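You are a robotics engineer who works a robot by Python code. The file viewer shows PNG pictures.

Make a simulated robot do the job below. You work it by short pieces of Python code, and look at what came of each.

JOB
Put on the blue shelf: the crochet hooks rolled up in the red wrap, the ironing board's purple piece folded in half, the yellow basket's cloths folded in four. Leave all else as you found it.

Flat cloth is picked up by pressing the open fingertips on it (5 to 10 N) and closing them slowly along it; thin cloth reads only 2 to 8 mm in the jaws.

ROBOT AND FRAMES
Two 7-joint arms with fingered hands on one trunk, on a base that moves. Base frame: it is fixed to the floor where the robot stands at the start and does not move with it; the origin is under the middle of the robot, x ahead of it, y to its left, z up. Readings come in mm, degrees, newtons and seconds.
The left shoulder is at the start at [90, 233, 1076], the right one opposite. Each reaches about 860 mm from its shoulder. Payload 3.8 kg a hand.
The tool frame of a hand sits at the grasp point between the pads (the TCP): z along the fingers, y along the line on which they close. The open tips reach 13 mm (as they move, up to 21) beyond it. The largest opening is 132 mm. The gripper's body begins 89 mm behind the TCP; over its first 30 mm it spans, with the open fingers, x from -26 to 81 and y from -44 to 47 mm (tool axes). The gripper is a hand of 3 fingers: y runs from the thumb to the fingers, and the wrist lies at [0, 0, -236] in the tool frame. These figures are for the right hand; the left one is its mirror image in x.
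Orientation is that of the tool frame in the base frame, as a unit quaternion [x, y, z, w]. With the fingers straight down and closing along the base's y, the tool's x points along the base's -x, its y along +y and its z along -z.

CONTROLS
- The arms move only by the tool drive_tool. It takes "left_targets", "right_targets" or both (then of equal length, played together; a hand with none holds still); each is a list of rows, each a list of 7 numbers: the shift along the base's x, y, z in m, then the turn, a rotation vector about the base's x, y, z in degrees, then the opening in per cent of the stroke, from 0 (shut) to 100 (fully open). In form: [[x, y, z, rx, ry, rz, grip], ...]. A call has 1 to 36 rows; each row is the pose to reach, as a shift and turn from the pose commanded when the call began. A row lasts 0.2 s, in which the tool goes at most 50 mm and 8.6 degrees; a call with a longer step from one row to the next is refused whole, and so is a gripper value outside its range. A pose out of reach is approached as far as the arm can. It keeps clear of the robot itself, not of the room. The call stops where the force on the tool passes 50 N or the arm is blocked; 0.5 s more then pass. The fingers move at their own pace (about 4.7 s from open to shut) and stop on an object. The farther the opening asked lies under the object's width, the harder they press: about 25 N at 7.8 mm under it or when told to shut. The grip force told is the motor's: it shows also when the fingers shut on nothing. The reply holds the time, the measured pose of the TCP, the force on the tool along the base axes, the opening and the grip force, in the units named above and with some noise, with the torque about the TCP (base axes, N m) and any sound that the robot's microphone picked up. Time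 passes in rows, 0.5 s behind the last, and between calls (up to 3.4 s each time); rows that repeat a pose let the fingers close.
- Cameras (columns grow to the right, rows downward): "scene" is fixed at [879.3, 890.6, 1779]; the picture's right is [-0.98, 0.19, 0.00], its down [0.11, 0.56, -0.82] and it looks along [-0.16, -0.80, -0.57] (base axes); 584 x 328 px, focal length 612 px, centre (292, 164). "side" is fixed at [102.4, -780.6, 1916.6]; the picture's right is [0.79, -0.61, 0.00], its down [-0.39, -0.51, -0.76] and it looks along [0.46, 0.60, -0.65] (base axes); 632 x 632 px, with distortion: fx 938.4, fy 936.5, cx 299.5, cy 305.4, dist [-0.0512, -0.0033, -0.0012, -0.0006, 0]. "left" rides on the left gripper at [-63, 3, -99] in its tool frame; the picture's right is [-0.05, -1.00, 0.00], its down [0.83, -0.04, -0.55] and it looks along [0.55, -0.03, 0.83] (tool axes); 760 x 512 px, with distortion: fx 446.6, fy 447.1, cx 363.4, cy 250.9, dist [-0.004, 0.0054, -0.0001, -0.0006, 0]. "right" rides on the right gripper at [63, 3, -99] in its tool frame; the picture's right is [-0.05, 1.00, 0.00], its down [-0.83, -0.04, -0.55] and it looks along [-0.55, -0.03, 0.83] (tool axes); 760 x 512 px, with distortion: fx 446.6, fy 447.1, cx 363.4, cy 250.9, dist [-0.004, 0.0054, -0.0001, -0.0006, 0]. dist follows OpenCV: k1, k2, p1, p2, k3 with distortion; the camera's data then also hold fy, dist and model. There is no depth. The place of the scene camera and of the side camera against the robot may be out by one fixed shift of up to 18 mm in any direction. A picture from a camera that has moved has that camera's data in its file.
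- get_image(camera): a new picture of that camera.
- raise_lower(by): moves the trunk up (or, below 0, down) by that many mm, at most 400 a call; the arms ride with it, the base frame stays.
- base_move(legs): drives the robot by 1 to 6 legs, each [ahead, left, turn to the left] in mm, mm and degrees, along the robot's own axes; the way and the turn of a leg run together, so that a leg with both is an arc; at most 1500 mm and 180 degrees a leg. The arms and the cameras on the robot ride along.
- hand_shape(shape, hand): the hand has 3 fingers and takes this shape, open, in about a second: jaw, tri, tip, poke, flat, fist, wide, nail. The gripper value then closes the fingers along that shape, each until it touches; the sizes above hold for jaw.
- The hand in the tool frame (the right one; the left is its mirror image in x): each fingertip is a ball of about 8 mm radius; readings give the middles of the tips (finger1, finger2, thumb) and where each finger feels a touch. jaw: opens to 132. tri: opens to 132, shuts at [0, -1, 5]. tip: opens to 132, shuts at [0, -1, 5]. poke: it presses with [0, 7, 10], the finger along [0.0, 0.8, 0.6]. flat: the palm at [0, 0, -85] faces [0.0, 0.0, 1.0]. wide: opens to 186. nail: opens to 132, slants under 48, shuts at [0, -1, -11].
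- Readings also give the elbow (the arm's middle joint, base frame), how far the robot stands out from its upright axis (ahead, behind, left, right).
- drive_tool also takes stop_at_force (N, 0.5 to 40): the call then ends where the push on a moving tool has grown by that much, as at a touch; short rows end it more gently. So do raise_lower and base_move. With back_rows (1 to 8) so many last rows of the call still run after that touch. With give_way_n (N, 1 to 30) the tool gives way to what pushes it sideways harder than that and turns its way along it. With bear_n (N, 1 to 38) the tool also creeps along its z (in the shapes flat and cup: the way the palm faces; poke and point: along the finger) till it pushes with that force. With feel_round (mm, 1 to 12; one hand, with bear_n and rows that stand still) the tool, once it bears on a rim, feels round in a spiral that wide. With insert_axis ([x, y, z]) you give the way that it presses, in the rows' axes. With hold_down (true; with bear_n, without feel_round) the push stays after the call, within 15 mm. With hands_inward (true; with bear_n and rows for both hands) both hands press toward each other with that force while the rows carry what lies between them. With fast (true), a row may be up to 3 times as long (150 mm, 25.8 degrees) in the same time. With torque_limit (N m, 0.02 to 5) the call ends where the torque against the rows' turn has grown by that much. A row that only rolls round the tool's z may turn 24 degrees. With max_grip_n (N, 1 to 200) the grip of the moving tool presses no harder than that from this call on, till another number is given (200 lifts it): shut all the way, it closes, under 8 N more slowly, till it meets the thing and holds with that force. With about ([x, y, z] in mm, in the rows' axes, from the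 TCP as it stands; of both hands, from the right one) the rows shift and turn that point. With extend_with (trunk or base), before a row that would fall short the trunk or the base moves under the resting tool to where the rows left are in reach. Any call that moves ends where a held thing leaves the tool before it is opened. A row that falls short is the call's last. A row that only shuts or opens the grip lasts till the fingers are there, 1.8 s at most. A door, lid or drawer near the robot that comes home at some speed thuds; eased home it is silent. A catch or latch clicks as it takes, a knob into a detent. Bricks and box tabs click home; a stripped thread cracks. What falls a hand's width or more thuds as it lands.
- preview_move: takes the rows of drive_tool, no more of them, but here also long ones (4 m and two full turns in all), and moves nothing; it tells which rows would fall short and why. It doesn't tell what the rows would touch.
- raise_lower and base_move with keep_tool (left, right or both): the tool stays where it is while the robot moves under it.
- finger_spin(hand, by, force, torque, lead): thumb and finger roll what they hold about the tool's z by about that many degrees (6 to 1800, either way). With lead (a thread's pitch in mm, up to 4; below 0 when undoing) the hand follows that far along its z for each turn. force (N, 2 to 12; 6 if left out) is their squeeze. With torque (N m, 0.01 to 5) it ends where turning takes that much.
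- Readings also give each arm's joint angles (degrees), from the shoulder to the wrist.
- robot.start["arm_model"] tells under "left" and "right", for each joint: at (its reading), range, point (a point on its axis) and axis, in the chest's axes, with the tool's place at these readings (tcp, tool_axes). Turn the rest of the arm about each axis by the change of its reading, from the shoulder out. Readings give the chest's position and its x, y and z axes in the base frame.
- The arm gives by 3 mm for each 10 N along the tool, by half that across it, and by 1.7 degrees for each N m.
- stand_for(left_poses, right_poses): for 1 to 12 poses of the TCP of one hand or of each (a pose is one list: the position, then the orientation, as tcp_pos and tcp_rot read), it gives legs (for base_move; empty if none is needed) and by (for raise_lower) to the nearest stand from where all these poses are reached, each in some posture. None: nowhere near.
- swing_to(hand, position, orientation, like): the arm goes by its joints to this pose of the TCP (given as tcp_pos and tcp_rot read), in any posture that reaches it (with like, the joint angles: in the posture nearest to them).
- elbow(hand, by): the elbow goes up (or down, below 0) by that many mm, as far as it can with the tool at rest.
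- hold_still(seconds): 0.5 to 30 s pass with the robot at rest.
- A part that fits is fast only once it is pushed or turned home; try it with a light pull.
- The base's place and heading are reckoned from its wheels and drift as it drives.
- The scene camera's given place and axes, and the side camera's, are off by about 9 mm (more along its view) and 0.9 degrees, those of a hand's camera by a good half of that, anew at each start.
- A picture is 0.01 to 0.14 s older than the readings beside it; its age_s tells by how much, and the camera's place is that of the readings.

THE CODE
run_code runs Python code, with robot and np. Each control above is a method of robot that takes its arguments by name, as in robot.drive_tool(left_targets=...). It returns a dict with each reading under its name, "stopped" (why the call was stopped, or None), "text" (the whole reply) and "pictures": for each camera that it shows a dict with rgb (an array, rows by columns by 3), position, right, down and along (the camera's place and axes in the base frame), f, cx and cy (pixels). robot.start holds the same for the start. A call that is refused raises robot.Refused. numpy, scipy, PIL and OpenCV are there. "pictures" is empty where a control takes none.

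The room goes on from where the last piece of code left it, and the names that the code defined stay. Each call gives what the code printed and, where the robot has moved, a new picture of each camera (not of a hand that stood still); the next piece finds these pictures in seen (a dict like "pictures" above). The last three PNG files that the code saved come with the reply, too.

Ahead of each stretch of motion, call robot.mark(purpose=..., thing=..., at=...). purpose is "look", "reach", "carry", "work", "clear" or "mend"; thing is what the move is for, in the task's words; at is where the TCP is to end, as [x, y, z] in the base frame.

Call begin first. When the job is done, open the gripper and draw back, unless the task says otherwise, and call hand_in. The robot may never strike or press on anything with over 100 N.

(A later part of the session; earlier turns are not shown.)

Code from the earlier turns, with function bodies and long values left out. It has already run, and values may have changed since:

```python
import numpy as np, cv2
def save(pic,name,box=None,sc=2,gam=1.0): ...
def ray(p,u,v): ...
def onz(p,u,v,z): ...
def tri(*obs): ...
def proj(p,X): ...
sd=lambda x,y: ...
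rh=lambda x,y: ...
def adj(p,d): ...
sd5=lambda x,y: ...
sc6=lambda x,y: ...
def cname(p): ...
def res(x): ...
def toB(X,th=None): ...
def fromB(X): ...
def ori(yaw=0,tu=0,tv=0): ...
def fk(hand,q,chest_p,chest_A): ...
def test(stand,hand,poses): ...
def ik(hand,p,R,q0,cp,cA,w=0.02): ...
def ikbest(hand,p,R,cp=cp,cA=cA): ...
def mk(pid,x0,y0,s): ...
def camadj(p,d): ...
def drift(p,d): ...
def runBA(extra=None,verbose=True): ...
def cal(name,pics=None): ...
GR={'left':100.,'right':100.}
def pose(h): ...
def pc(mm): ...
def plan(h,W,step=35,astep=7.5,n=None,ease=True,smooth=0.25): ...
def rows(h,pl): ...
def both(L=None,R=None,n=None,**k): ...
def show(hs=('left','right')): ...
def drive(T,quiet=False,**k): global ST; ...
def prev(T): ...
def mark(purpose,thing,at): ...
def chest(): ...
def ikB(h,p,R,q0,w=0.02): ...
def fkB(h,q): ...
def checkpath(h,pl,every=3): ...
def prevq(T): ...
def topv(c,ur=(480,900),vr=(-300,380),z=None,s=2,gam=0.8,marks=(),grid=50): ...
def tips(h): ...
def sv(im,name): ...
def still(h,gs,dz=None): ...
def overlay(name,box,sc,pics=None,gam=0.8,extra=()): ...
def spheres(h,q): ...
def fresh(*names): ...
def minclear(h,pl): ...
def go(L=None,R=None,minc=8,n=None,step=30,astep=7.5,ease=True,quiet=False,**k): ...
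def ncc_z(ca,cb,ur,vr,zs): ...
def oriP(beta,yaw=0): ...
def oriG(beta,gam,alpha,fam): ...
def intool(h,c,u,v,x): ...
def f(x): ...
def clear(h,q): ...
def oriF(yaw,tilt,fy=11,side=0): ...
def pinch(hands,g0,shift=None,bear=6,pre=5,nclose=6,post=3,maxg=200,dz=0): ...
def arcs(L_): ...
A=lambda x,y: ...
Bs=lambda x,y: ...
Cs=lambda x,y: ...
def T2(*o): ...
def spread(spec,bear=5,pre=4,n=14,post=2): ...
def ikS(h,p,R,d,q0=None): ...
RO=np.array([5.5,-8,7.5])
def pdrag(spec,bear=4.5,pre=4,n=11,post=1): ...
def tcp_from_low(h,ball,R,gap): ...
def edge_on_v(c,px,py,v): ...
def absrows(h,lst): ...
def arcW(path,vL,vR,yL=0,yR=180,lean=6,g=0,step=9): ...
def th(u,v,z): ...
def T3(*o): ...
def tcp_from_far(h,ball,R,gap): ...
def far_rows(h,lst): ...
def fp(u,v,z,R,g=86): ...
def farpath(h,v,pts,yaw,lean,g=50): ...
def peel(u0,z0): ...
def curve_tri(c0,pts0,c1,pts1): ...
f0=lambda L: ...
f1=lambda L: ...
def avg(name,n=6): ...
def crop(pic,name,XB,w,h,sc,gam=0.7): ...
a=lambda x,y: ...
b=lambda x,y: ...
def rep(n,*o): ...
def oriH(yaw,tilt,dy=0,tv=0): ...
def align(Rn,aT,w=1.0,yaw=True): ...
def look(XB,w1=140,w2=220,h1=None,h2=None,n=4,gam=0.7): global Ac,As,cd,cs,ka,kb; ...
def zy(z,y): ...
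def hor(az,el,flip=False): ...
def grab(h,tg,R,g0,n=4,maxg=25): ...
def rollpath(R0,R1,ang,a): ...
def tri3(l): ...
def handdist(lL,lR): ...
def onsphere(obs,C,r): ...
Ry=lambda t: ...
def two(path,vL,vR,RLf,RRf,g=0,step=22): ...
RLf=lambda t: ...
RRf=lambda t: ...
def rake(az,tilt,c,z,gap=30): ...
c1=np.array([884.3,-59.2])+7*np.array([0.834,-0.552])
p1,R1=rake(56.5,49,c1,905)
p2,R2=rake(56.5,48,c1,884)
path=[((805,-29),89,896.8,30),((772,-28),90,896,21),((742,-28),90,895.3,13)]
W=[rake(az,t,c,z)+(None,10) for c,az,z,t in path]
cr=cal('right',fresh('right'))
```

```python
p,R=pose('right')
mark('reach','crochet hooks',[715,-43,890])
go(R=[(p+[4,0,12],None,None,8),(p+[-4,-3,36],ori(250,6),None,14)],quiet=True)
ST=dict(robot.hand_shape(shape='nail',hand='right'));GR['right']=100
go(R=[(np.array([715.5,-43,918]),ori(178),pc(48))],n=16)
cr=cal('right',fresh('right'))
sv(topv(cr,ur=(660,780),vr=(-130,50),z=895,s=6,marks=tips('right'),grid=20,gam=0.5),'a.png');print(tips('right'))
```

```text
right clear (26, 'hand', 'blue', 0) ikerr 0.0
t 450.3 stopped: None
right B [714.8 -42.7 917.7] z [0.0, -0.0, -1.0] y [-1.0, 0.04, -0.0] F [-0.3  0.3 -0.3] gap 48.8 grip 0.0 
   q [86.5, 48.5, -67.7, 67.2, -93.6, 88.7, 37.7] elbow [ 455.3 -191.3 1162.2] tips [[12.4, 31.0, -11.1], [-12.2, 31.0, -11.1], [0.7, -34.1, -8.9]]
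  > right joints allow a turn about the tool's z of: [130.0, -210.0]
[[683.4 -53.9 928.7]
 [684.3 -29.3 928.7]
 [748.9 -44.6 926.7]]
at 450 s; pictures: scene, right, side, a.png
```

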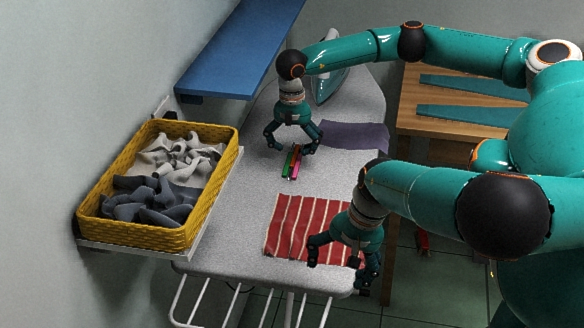

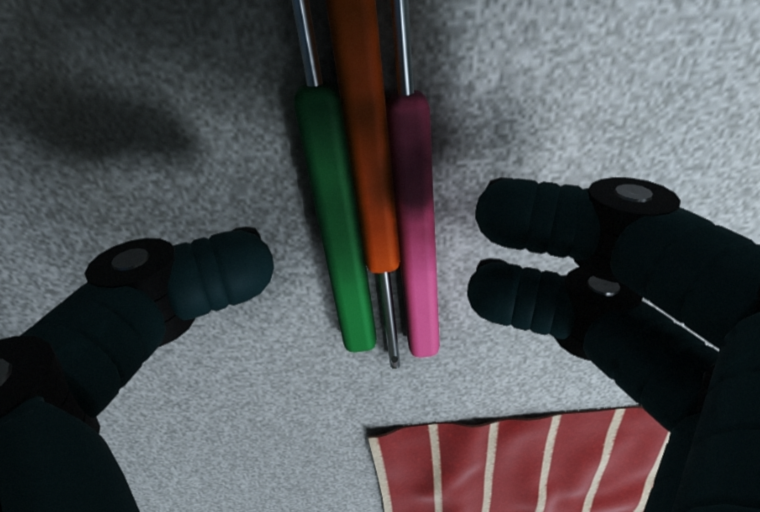

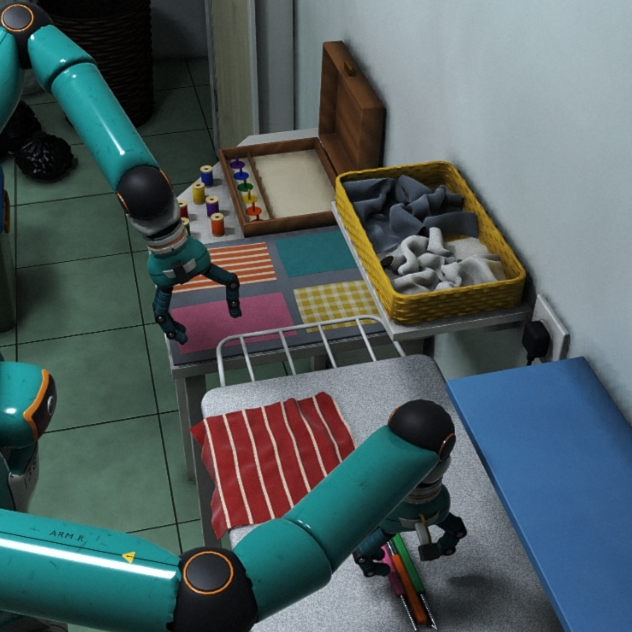

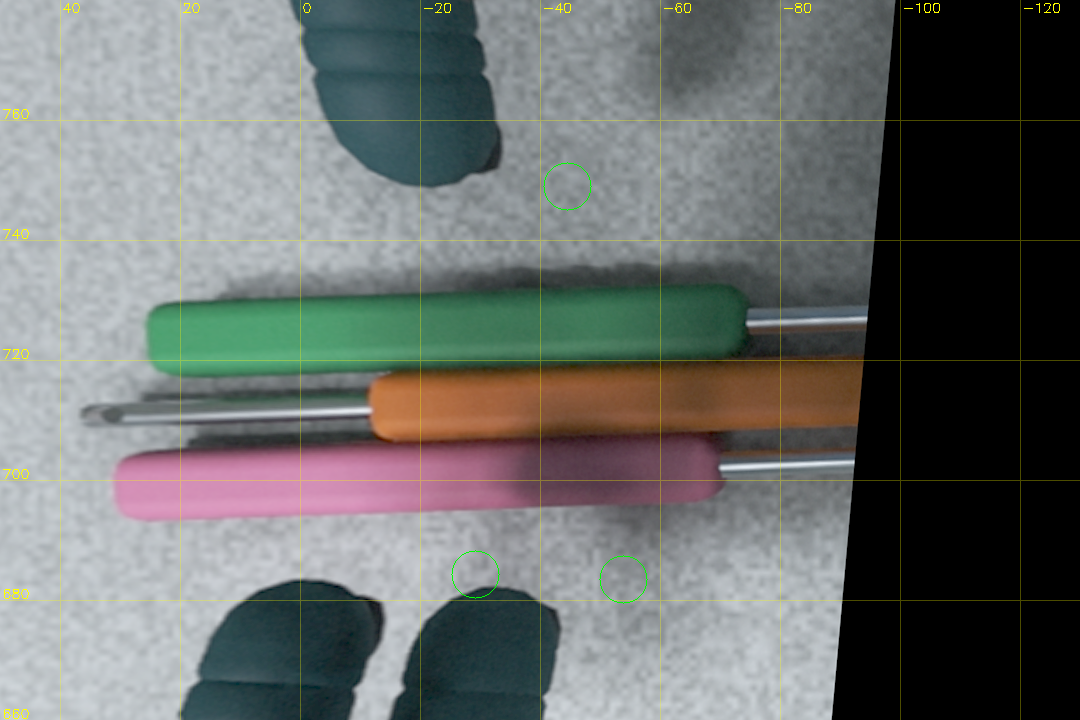

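```python
mark('reach','crochet hooks',[712,-43,884])
go(R=[(np.array([712.3,-43,894]),None,None,8),(np.array([712.3,-43,876]),None,None,4)],ease=False,stop_at_force=3)
drive(still('right',[pc(48)]*2+[0]*6),bear_n=3,max_grip_n=6)
p,_=pose('right')
mark('carry','crochet hooks',[571,185,890])
go(R=[(p+[0,0,4],None,None,4),(p+[0,0,16],None,None,6)],ease=False)
cr=cal('right',fresh('right'));look(p,w1=70,w2=130,n=2)
```

```text
right clear (34, 'fore', 'blue', 1) ikerr 0.0
t 452.8 stopped: stopped in row 8 (right hand): the force on the tool changed by as much as was asked; the commanded pose now lies on the row's line, as far along as the tool got
right B [712.7 -43.5 881.4] z [0.0, -0.0, -1.0] y [-1.0, 0.04, -0.0] F [-0.6  0.4  1.3] gap 48.7 grip 0.0 
   q [83.6, 47.4, -68.7, 66.6, -95.1, 85.4, 37.4] elbow [ 453.3 -189.8 1144. ] tips [[12.0, 32.4, -10.0], [-12.3, 32.2, -11.0], [0.2, -32.6, -11.7]]
  > right_touch: [[7.0, 27.8, -2.0], [-15.9, 27.5, -2.2], -]
  > right joints allow a turn about the tool's z of: [130.0, -210.0]
  > stopped in row 8 (right hand): the force on the tool changed by as much as was asked; the commanded pose now lies on the row's line, as far along as the tool got
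t 455.1 stopped: stopped in row 5 (right hand): the held thing left the tool; the commanded pose is now the measured one
right B [712.2 -43.1 880.8] z [0.0, -0.0, -1.0] y [-1.0, 0.04, -0.0] F [-0.5  0.3  1.3] gap 33.1 grip 6.3 
   q [83.5, 47.4, -68.7, 66.8, -95.2, 85.3, 37.6] elbow [ 453.  -191.  1143.8] tips [[12.3, 24.1, -10.8], [-12.1, 23.4, -11.6], [0.0, -26.3, -11.8]]
  > left_mean force: [-1.02, 1.64, 0.32]
  > right_mean force: [-0.65, 0.75, 2.02]
  > right_touch: [[11.4, 17.8, -11.1], [-12.5, 19.7, -8.0], [-0.1, -19.2, -12.0]]
  > right joints allow a turn about the tool's z of: [130.0, -210.0]
  > stopped in row 5 (right hand): the held thing left the tool; the commanded pose is now the measured one
right clear (34, 'fore', 'blue', 0) ikerr 0.0
t 455.9 stopped: stopped in row 3 (right hand): the held thing left the tool; the commanded pose is now the measured one
right B [712.  -42.9 893.5] z [0.0, -0.0, -1.0] y [-1.0, 0.04, -0.0] F [-0.4  0.5 -0.5] gap 32.9 grip 6.2 
   q [84.4, 48.0, -68.3, 67.5, -94.7, 86.5, 37.9] elbow [ 453.3 -192.  1150. ] tips [[12.2, 23.6, -10.1], [-12.1, 23.4, -11.6], [0.0, -26.3, -11.8]]
  > right_touch: [[11.4, 17.3, -10.3], [-11.6, 18.4, -10.7], [0.2, -18.9, -11.9]]
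  > right joints allow a turn about the tool's z of: [130.0, -210.0]
  > stopped in row 3 (right hand): the held thing left the tool; the commanded pose is now the measured one
at 457 s; pictures: scene, right, side, a.png, b.png
```

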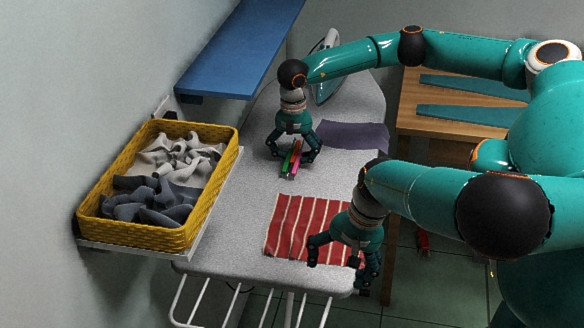

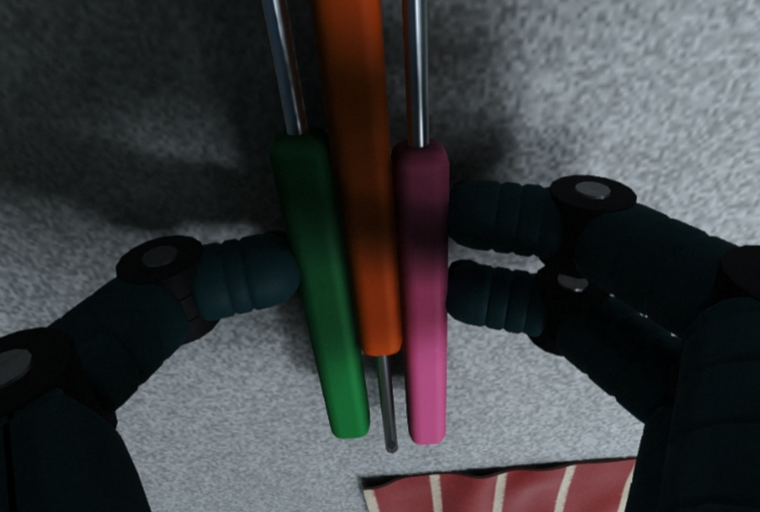

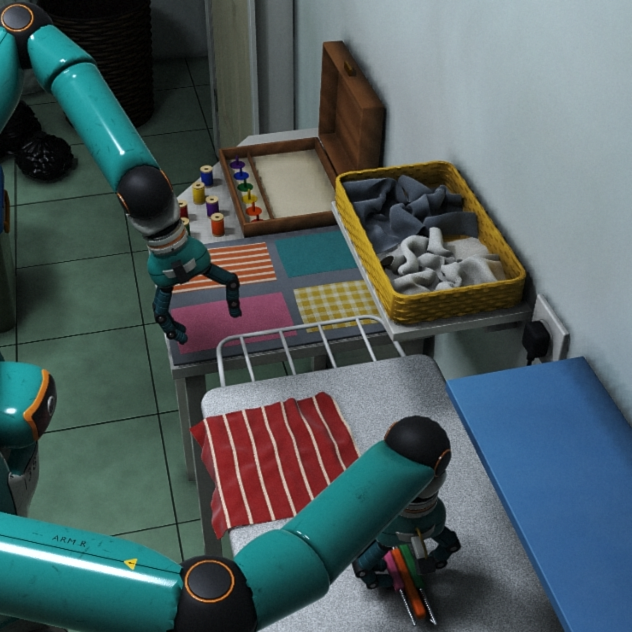

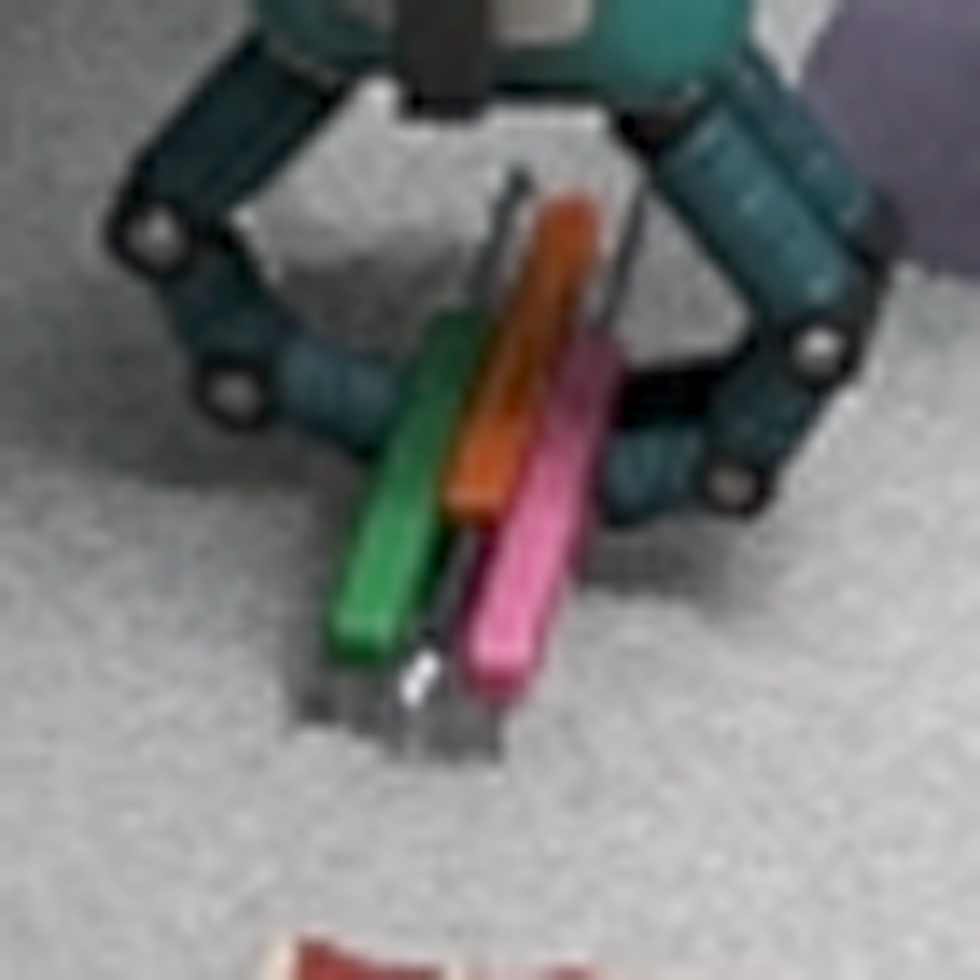

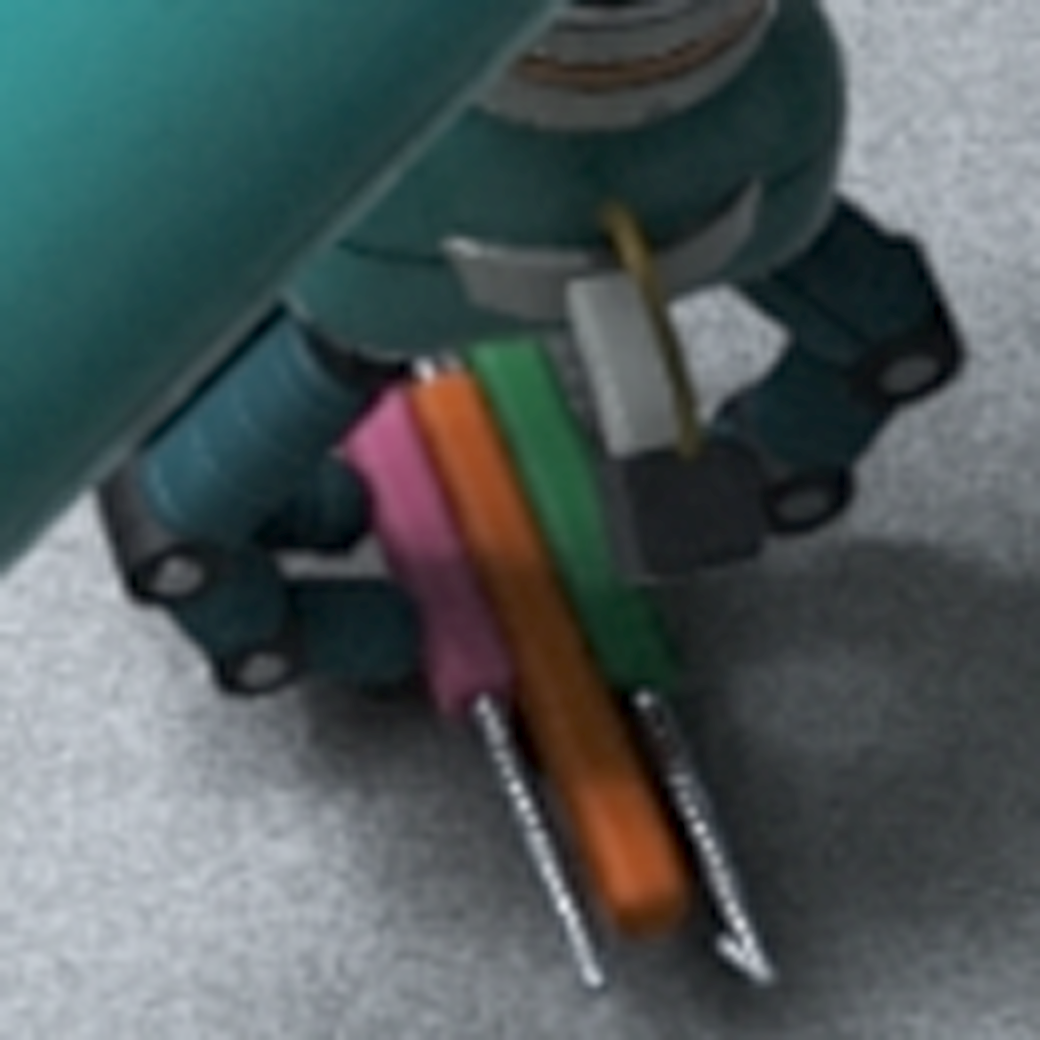

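```python
def carry(h,W,tol=3,**k):
    g0=ST[h+'_finger_gap']
    for it in range(6):
        go(**{h[0].upper():W},quiet=True,**k)
        if not ST.get('stopped'): break
        print('stop',ST['stopped'][:70],'gap',ST[h+'_finger_gap'],pose(h)[0])
        if abs(ST[h+'_finger_gap']-g0)>tol or 'held thing' not in ST['stopped']: break
        p,_=pose(h)
        while len(W)>1 and (np.array(W[1][0])-np.array(W[0][0]))@(p-np.array(W[0][0]))>0: W=W[1:]
    show([h])
carry('right',[(np.array([695,0,904]),None,None),(np.array([625,110,906]),ori(179.5),None),(np.array([566.5,189,900]),ori(180.3),None)],step=16)
cr=cal('right',fresh('right'))
sv(np.hstack([topv(cr,ur=(490,640),vr=(130,310),z=886,s=4.5,marks=tips('right'),grid=20,gam=0.5),topv(cr,ur=(490,640),vr=(130,310),z=pose('right')[0][2]+12,s=4.5,grid=20,gam=0.5)]),'a.png')
```

```text
t 462.7 stopped: None
right B [566.8 188.9 899.4] z [0.0, -0.0, -1.0] y [-1.0, -0.01, -0.0] F [-0.3  0.3 -0.6] gap 32.9 grip 5.6 
   q [88.8, 30.9, -70.7, 93.7, -97.9, 90.3, 78.9] elbow [ 482.3  -98.4 1137.8] tips [[12.2, 23.6, -10.1], [-12.1, 23.4, -11.6], [0.0, -26.3, -11.8]]
  > right_touch: [[11.2, 17.1, -11.0], [-11.8, 18.0, -10.3], [0.1, -18.9, -12.4]]
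  > right joints allow a turn about the tool's z of: [90.0, -250.0]
at 463 s; pictures: scene, right, side, a.png
```

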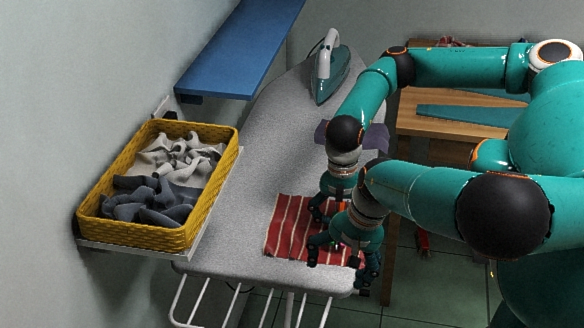

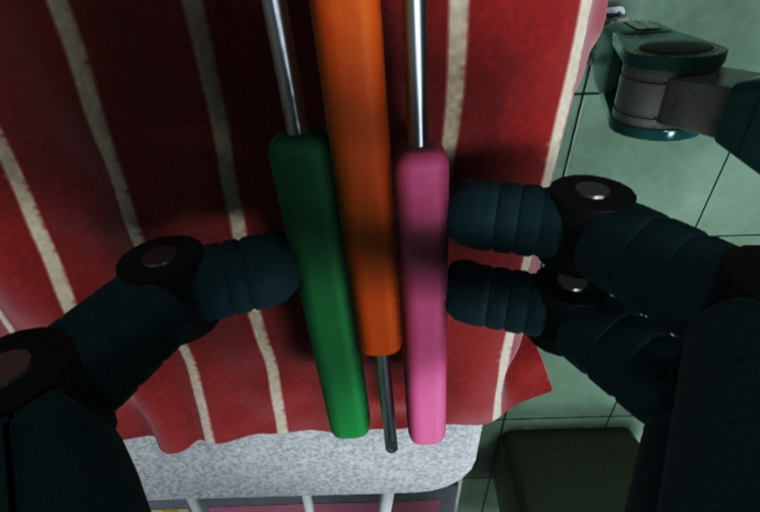

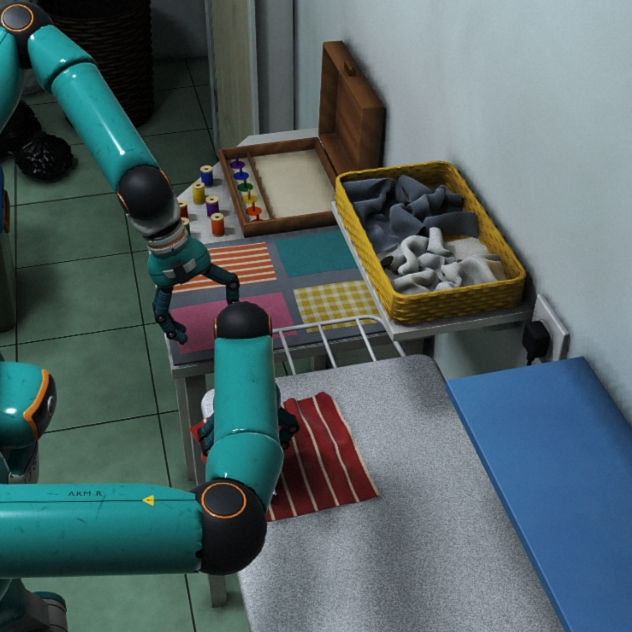

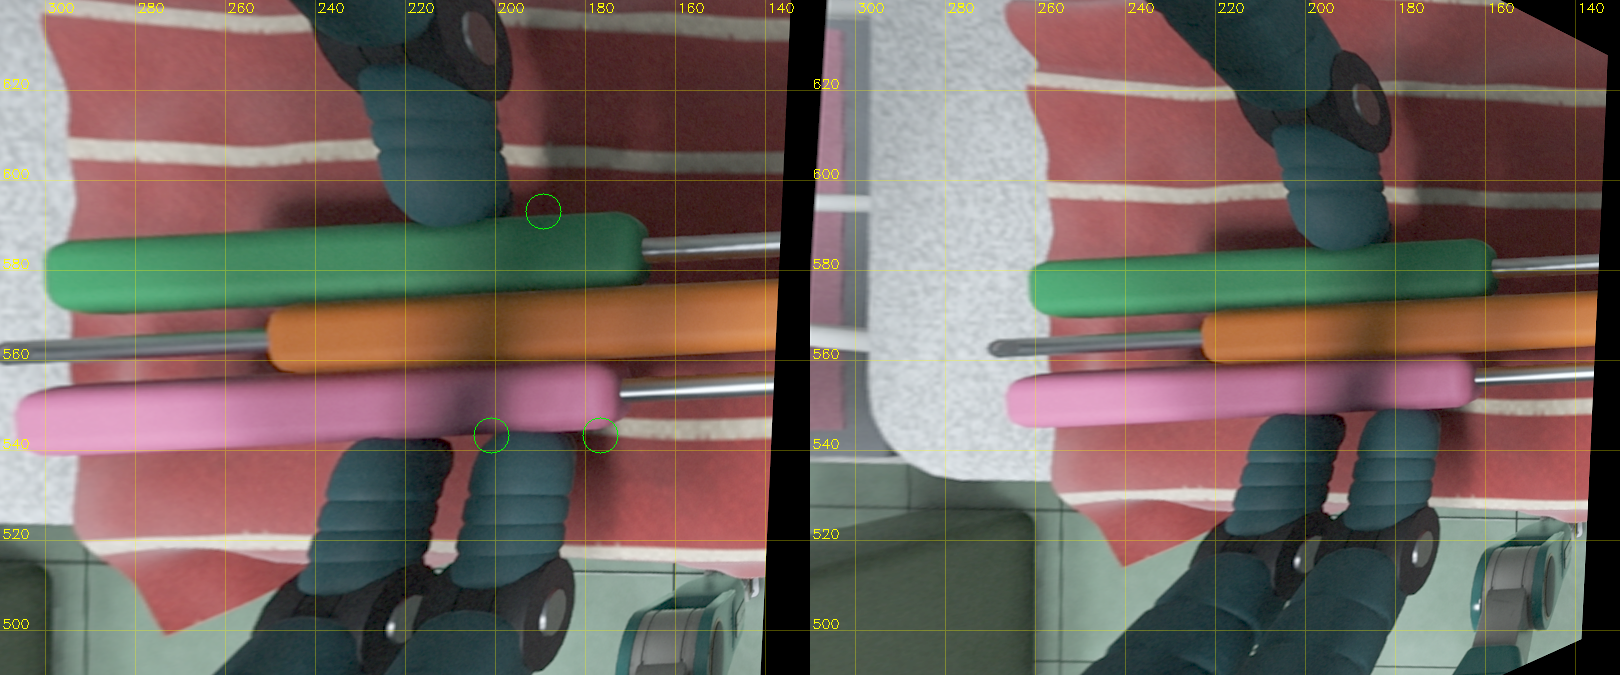

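```python
mark('carry','crochet hooks',[566,191,884])
for it in range(3):
    p,_=pose('right')
    W=[(np.array([566,191,890]),ori(183.3),None,5)] if p[2]>892 else []
    go(R=W+[(np.array([566,191,878]),ori(183.3),None,3)],ease=False,stop_at_force=1.5)
    if 'held thing' not in (ST.get('stopped') or ''): break
mark('clear','crochet hooks',[540,140,930])
drive(still('right',[pc(37),pc(42),pc(46),pc(48)],[0.7,1.2,1.6,2]),quiet=True)
p,_=pose('right')
go(R=[(p+[0,0,12],None,None,6),(p+[-2,-20,40],ori(182),None,14)],ease=False,max_grip_n=200)
cr=cal('right',fresh('right'));look(np.array([570,190,890]),w1=120,w2=200,n=2)
sv(np.hstack([topv(cr,ur=(490,640),vr=(110,310),z=886,s=4,grid=20,gam=0.5),topv(cr,ur=(490,640),vr=(110,310),z=894,s=4,grid=20,gam=0.5)]),'a.png')
```

```text
right clear (160, 'palm', 'bshelf', 0) ikerr 0.0
t 465.1 stopped: stopped in row 6 (right hand): the force on the tool changed by as much as was asked; the commanded pose now lies on the row's line, as far along as the tool got
right B [565.1 191.4 880.3] z [0.0, 0.0, -1.0] y [-1.0, -0.05, -0.0] F [-0.3  0.3  0.7] gap 32.7 grip 6.1 
   q [87.4, 30.0, -72.0, 93.0, -99.6, 88.6, 76.2] elbow [ 480.9  -95.7 1128. ] tips [[12.2, 23.6, -10.1], [-12.1, 23.4, -11.6], [0.0, -26.3, -11.8]]
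  > right_touch: [[10.8, 16.7, -11.3], [-12.7, 17.1, -11.3], [-0.5, -20.0, -12.0]]
  > right joints allow a turn about the tool's z of: [100.0, -240.0]
  > stopped in row 6 (right hand): the force on the tool changed by as much as was asked; the commanded pose now lies on the row's line, as far along as the tool got
right clear (157, 'palm', 'bshelf', 4) ikerr 0.0
t 468.7 stopped: None
right B [563.9 171.2 922.4] z [-0.01, -0.0, -1.0] y [-1.0, -0.04, 0.01] F [-0.2  0.5 -0.3] gap 48.3 grip 0.0 
   q [89.7, 34.5, -68.9, 96.8, -95.2, 92.2, 76.6] elbow [ 480.9 -115.5 1151.1] tips [[11.5, 32.2, -10.4], [-12.1, 31.6, -10.9], [-1.0, -33.0, -12.2]]
  > right joints allow a turn about the tool's z of: [100.0, -250.0]
at 469 s; pictures: scene, right, side, b.png, a.png
```

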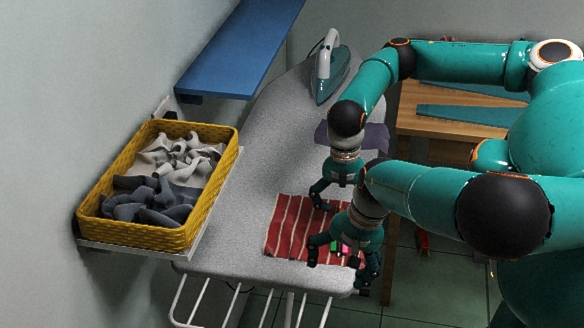

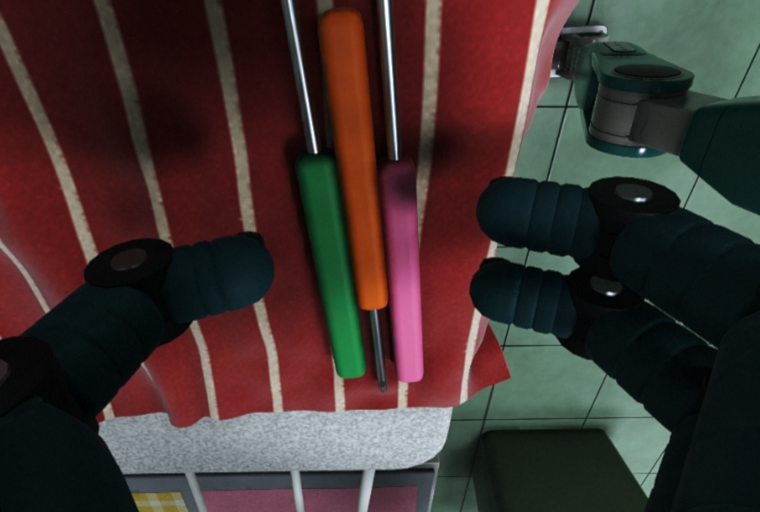

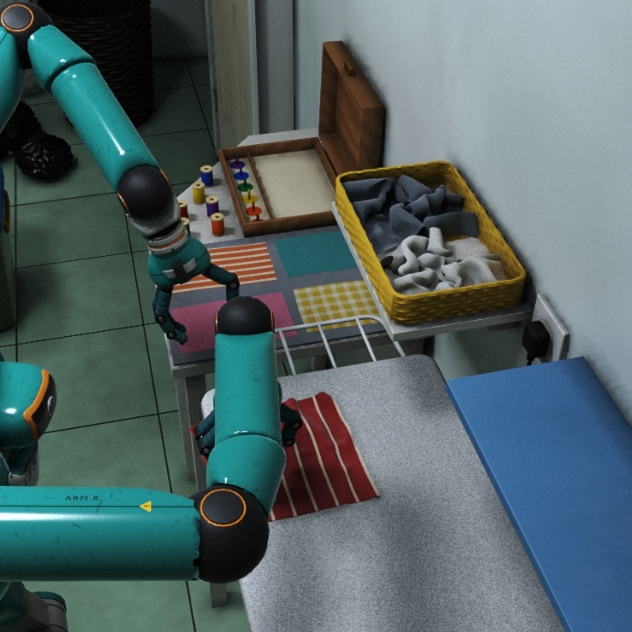

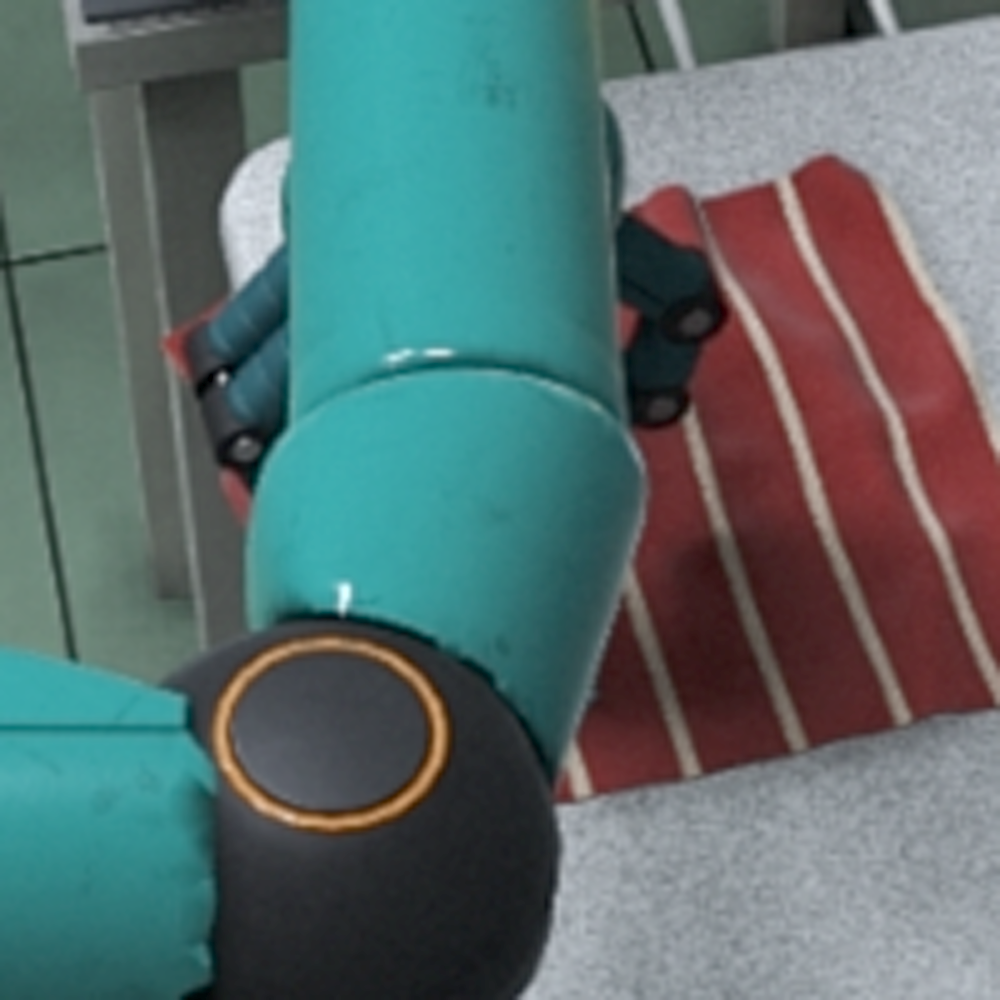

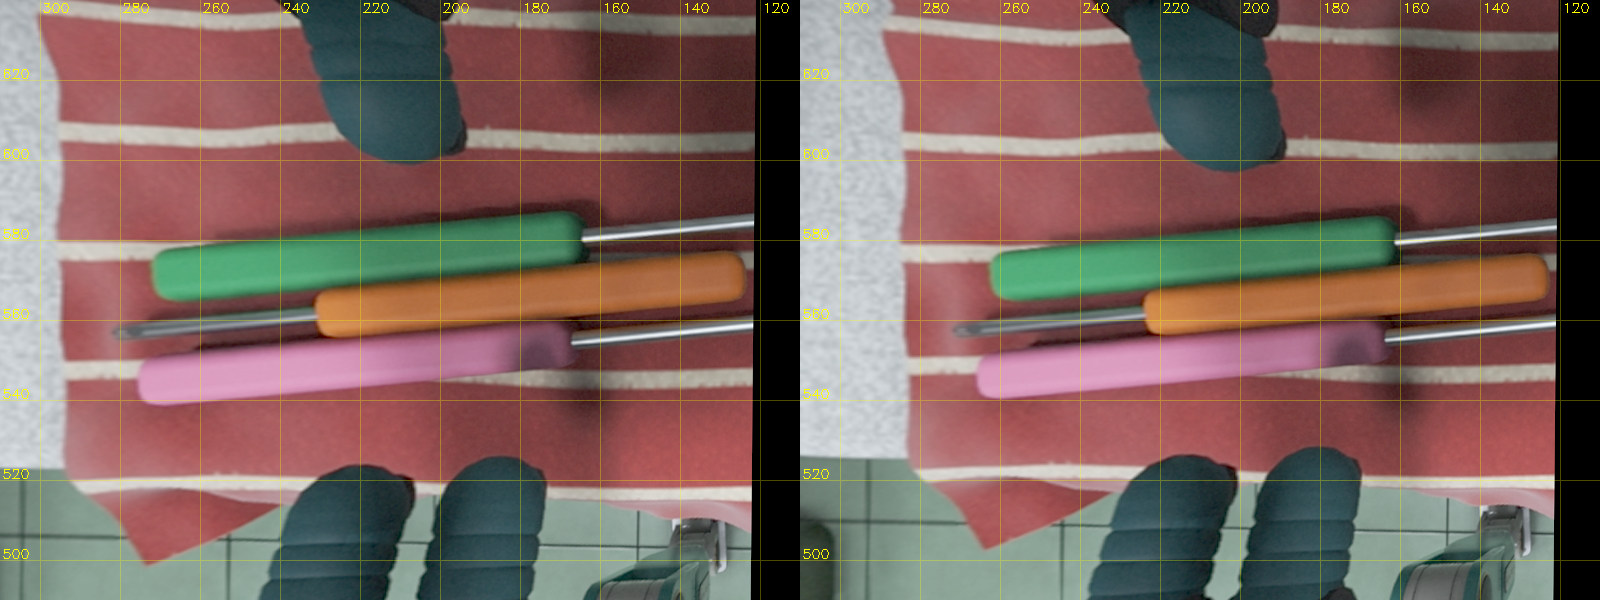

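```python
mark('mend','crochet hooks',[565,191,882])
go(R=[(np.array([564,189,898]),ori(185.5),None,12),(np.array([564,191,882.3]),ori(185.5),None,5)],ease=False,quiet=True)
drive(still('right',[0,0]),max_grip_n=5)
p,R=pose('right')
carry('right',[(p+[0.5,0,2],ori(184.5),None,2),(p+[1.5,0,2],ori(180.5),None,1),(p+[1.5,0,0],ori(179.3),None,1.5)],ease=False,astep=2)
mark('clear','crochet hooks',[540,140,930])
drive(still('right',[pc(37),pc(42),pc(46),pc(48)],[0.7,1.2,1.6,2]),quiet=True)
p,_=pose('right')
go(R=[(p+[0,0,12],None,None,6),(p+[-4,-45,48],ori(180),None,14)],ease=False,max_grip_n=200)
cr=cal('right',fresh('right'))
sv(np.hstack([topv(cr,ur=(490,640),vr=(90,310),z=886,s=3.5,grid=20,gam=0.5),topv(cr,ur=(490,640),vr=(90,310),z=894,s=3.5,grid=20,gam=0.5)]),'a.png')
```

```text
t 475.7 stopped: None
right B [563.9 190.9 882.3] z [0.0, -0.0, -1.0] y [-1.0, -0.09, -0.0] F [-0.2  0.2 -0.3] gap 33.0 grip 5.0 
   q [87.6, 30.2, -72.0, 93.5, -99.4, 88.8, 74.6] elbow [ 481.4  -96.7 1129.9] tips [[11.9, 24.0, -11.3], [-11.5, 24.2, -11.3], [-0.1, -26.5, -12.4]]
  > left_mean force: [-1.0, 1.32, 0.36]
  > right_mean force: [-0.13, 0.34, -0.19]
  > right_touch: [[12.3, 16.9, -10.9], [-11.8, 17.3, -11.6], [-0.2, -19.4, -11.9]]
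  > right joints allow a turn about the tool's z of: [110.0, -240.0]
t 477.4 stopped: None
right B [565.1 191.5 882. ] z [0.0, -0.0, -1.0] y [-1.0, 0.01, -0.0] F [-0.4  0.2  0.1] gap 33.0 grip 4.8 
   q [87.4, 30.0, -71.7, 93.1, -99.6, 89.0, 79.8] elbow [ 481.1  -95.8 1128. ] tips [[11.9, 24.0, -11.3], [-11.5, 24.2, -11.3], [-0.1, -26.5, -12.4]]
  > right_touch: [[11.8, 16.7, -10.9], [-11.0, 17.2, -11.4], [0.0, -20.2, -10.9]]
  > right joints allow a turn about the tool's z of: [90.0, -250.0]
right clear (158, 'palm', 'bshelf', 3) ikerr 0.0
t 481.3 stopped: None
right B [560.9 145.4 932.1] z [0.0, 0.0, -1.0] y [-1.0, -0.0, -0.0] F [-0.5  0.8 -0.1] gap 48.7 grip 0.0 
   q [88.9, 39.2, -67.7, 101.3, -94.6, 92.7, 78.8] elbow [ 474.9 -141.2 1156. ] tips [[12.6, 31.4, -11.1], [-12.5, 32.7, -11.0], [-0.3, -32.6, -12.4]]
  > right joints allow a turn about the tool's z of: [90.0, -250.0]
at 481 s; pictures: scene, right, side, a.png
```

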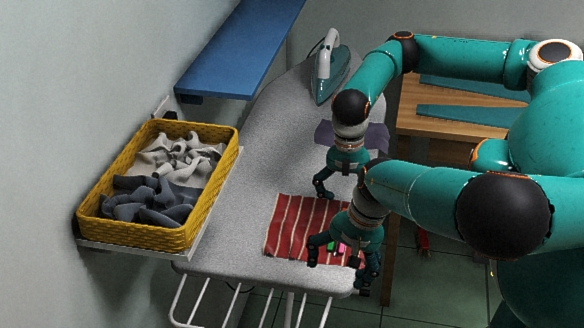

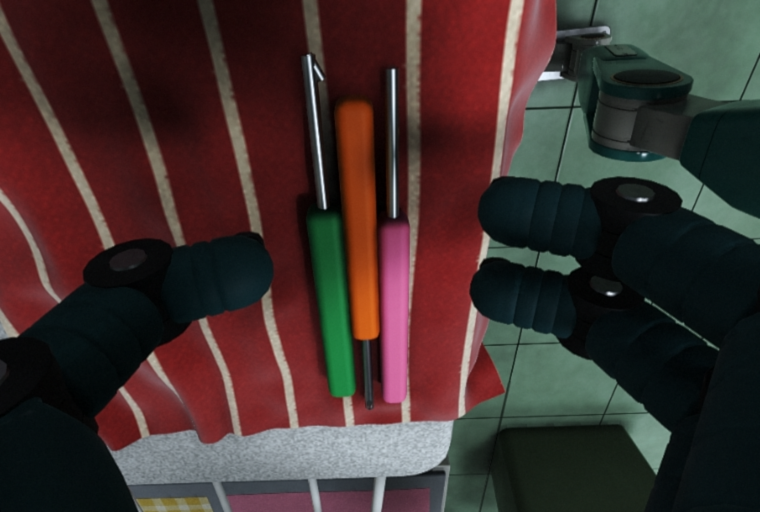

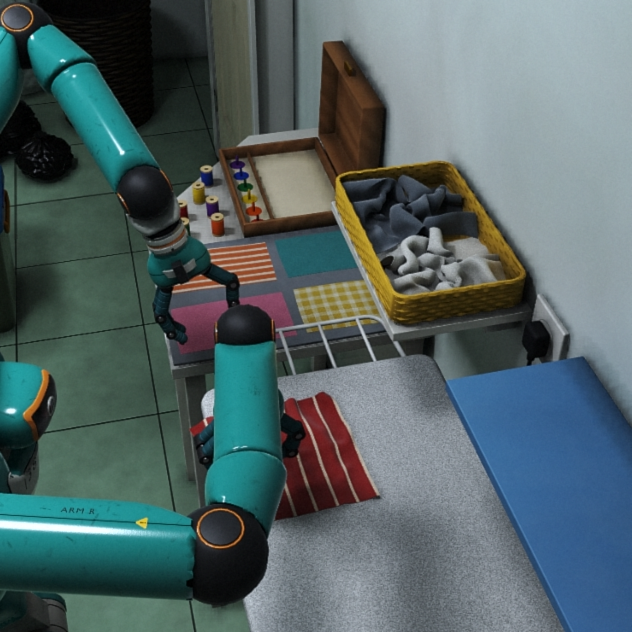

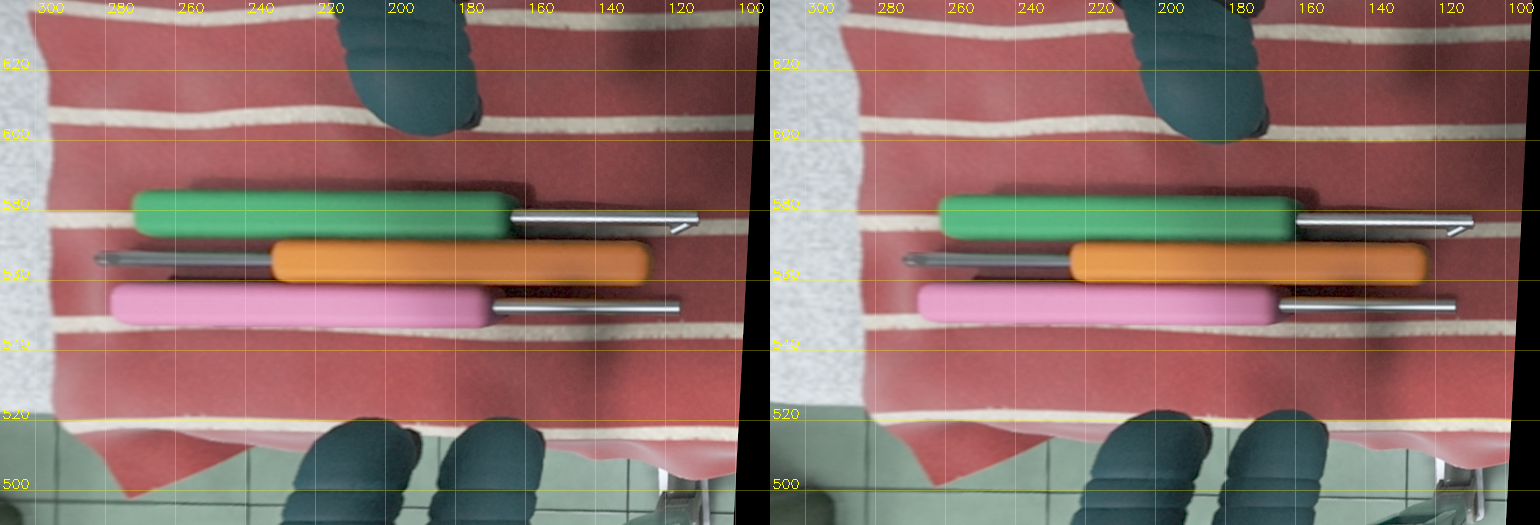

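```python
def low(ball,R,gap):
    s=1 if R.apply([0,1,0])[0]<0 else -1
    return np.array(ball,float)-R.apply([0,s*(gap/2+8.5),4.5])
def far(ball,R,gap):
    s=-1 if R.apply([0,1,0])[0]<0 else 1
    return np.array(ball,float)-R.apply([0,s*(gap/2+8),4.5])
RsL=ori(180,40,-6);RsR=ori(180,40,6)
vL,vR=270,122
def prescoop(d=0):
    WL=[(np.array([500+d,320,945]),ori(180,22,-6),pc(76)),(low([472+d,vL,890],ori(180,30,-6),76),ori(180,30,-6),pc(76)),(low([474+d,vL,846],RsL,81),RsL,pc(81),16)]
    WR=[(low(np.array([472+d,vR,895])+RO,ori(180,22,4),86),ori(180,22,4),pc(86)),(low(np.array([474+d,vR,846])+RO,RsR,81),RsR,pc(81),16)]
    return WL,WR
for d in (0,30):
    WL,WR=prescoop(d);print(d,robot.preview_move(**both(L=WL,R=WR,step=20,astep=6))['text'][:330])
    for h,W in(('left',WL),('right',WR)):
        pl=plan(h,W);q=np.array(ST[h+'_joint angles'])
        for i in range(len(pl[0])): q,e=ikB(h,pl[0][i],pl[1][i],q)
        print(h,np.round(q),round(e,1))
```

```text
0 every row is in reach
left fingertips at the last pose, as now bent (base frame): [[552.0, 66.0, 849.0], [542.0, 44.0, 851.0], [609.0, 31.0, 906.0]]
right fingertips at the last pose, as now bent (base frame): [[483.0, -102.0, 876.0], [492.0, -80.0, 878.0], [531.0, -113.0, 919.0]]
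left [ 120.   33. -129.  141.   28.  -73.  -24.] 0.0
right [  75.   46.  -83.  141. -154.   96.  109.] 0.0
30 every row is in reach
left fingertips at the last pose, as now bent (base frame): [[580.0, 54.0, 849.0], [569.0, 32.0, 851.0], [636.0, 19.0, 906.0]]
right fingertips at the last pose, as now bent (base frame): [[510.0, -114.0, 876.0], [519.0, -92.0, 878.0], [559.0, -125.0, 919.0]]
left [ 108.   44. -117.  137.   29.  -75.  -43.] 0.0
right [  75.   48.  -80.  136. -153.   91.  104.] 0.0
at 481 s; pictures: scene, side
```

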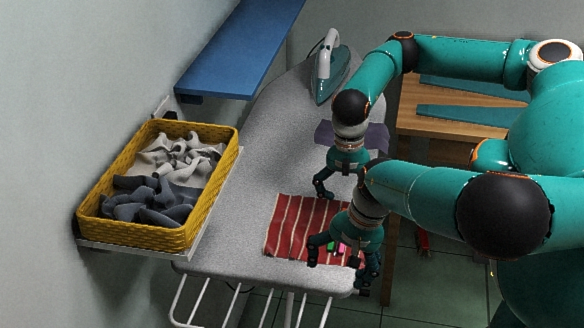

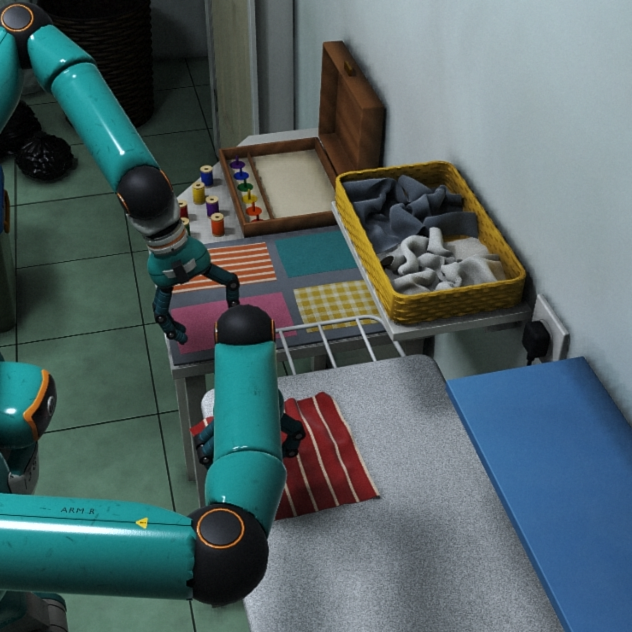

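```python
mark('reach','red wrap',[508,196,880])
ST=dict(robot.hand_shape(shape='jaw',hand='right'));GR['right']=100
WL,WR=prescoop()
go(L=WL,R=WR,step=20,astep=5.5)
print(tips('left'),tips('right'))
cl=cal('left',fresh('left'));cr=cal('right',fresh('right'))
sv(np.vstack([(255*(cl['rgb']/255.)**0.6).astype(np.uint8),(255*(cr['rgb']/255.)**0.6).astype(np.uint8)]),'c.png')
```

```text
left clear (174, 'fing', 'bshelf', 0) ikerr 0.2
right clear (172, 'fing', 'bshelf', 0) ikerr 0.0
t 485.1 stopped: None
left B [509.1 272.5 881. ] z [0.64, -0.09, -0.76] y [-0.77, -0.04, -0.64] F [-2.8  1.7  0.9] gap 80.5 grip 0.1 
   q [109.4, 40.3, -119.1, 141.8, 28.7, -79.9, -36.5] elbow [ 483.7  493.  1245.9] tips [[-11.6, 48.1, 5.2], [11.8, 48.9, 5.6], [-0.1, -48.9, 3.9]]
right B [514.4 112.4 888.1] z [0.64, 0.1, -0.77] y [-0.77, 0.03, -0.64] F [-0.4  0.4 -0.1] gap 81.4 grip 0.0 
   q [76.2, 46.5, -83.5, 140.5, -153.5, 94.6, 109.6] elbow [ 439.7 -198.  1099. ] tips [[11.5, 49.3, 5.8], [-12.1, 49.3, 5.7], [0.1, -49.5, 3.8]]
  > left joints allow a turn about the tool's z of: [180.0, -330.0]
  > right joints allow a turn about the tool's z of: [90.0, -360.0]
[[476.  281.8 845.1]
 [474.9 258.5 846.5]
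 [549.1 274.  909.4]] [[480.4 103.3 851.2]
 [479.6 126.7 853.6]
 [555.  111.  916.6]]
at 485 s; pictures: scene, right, left, side, c.png
```

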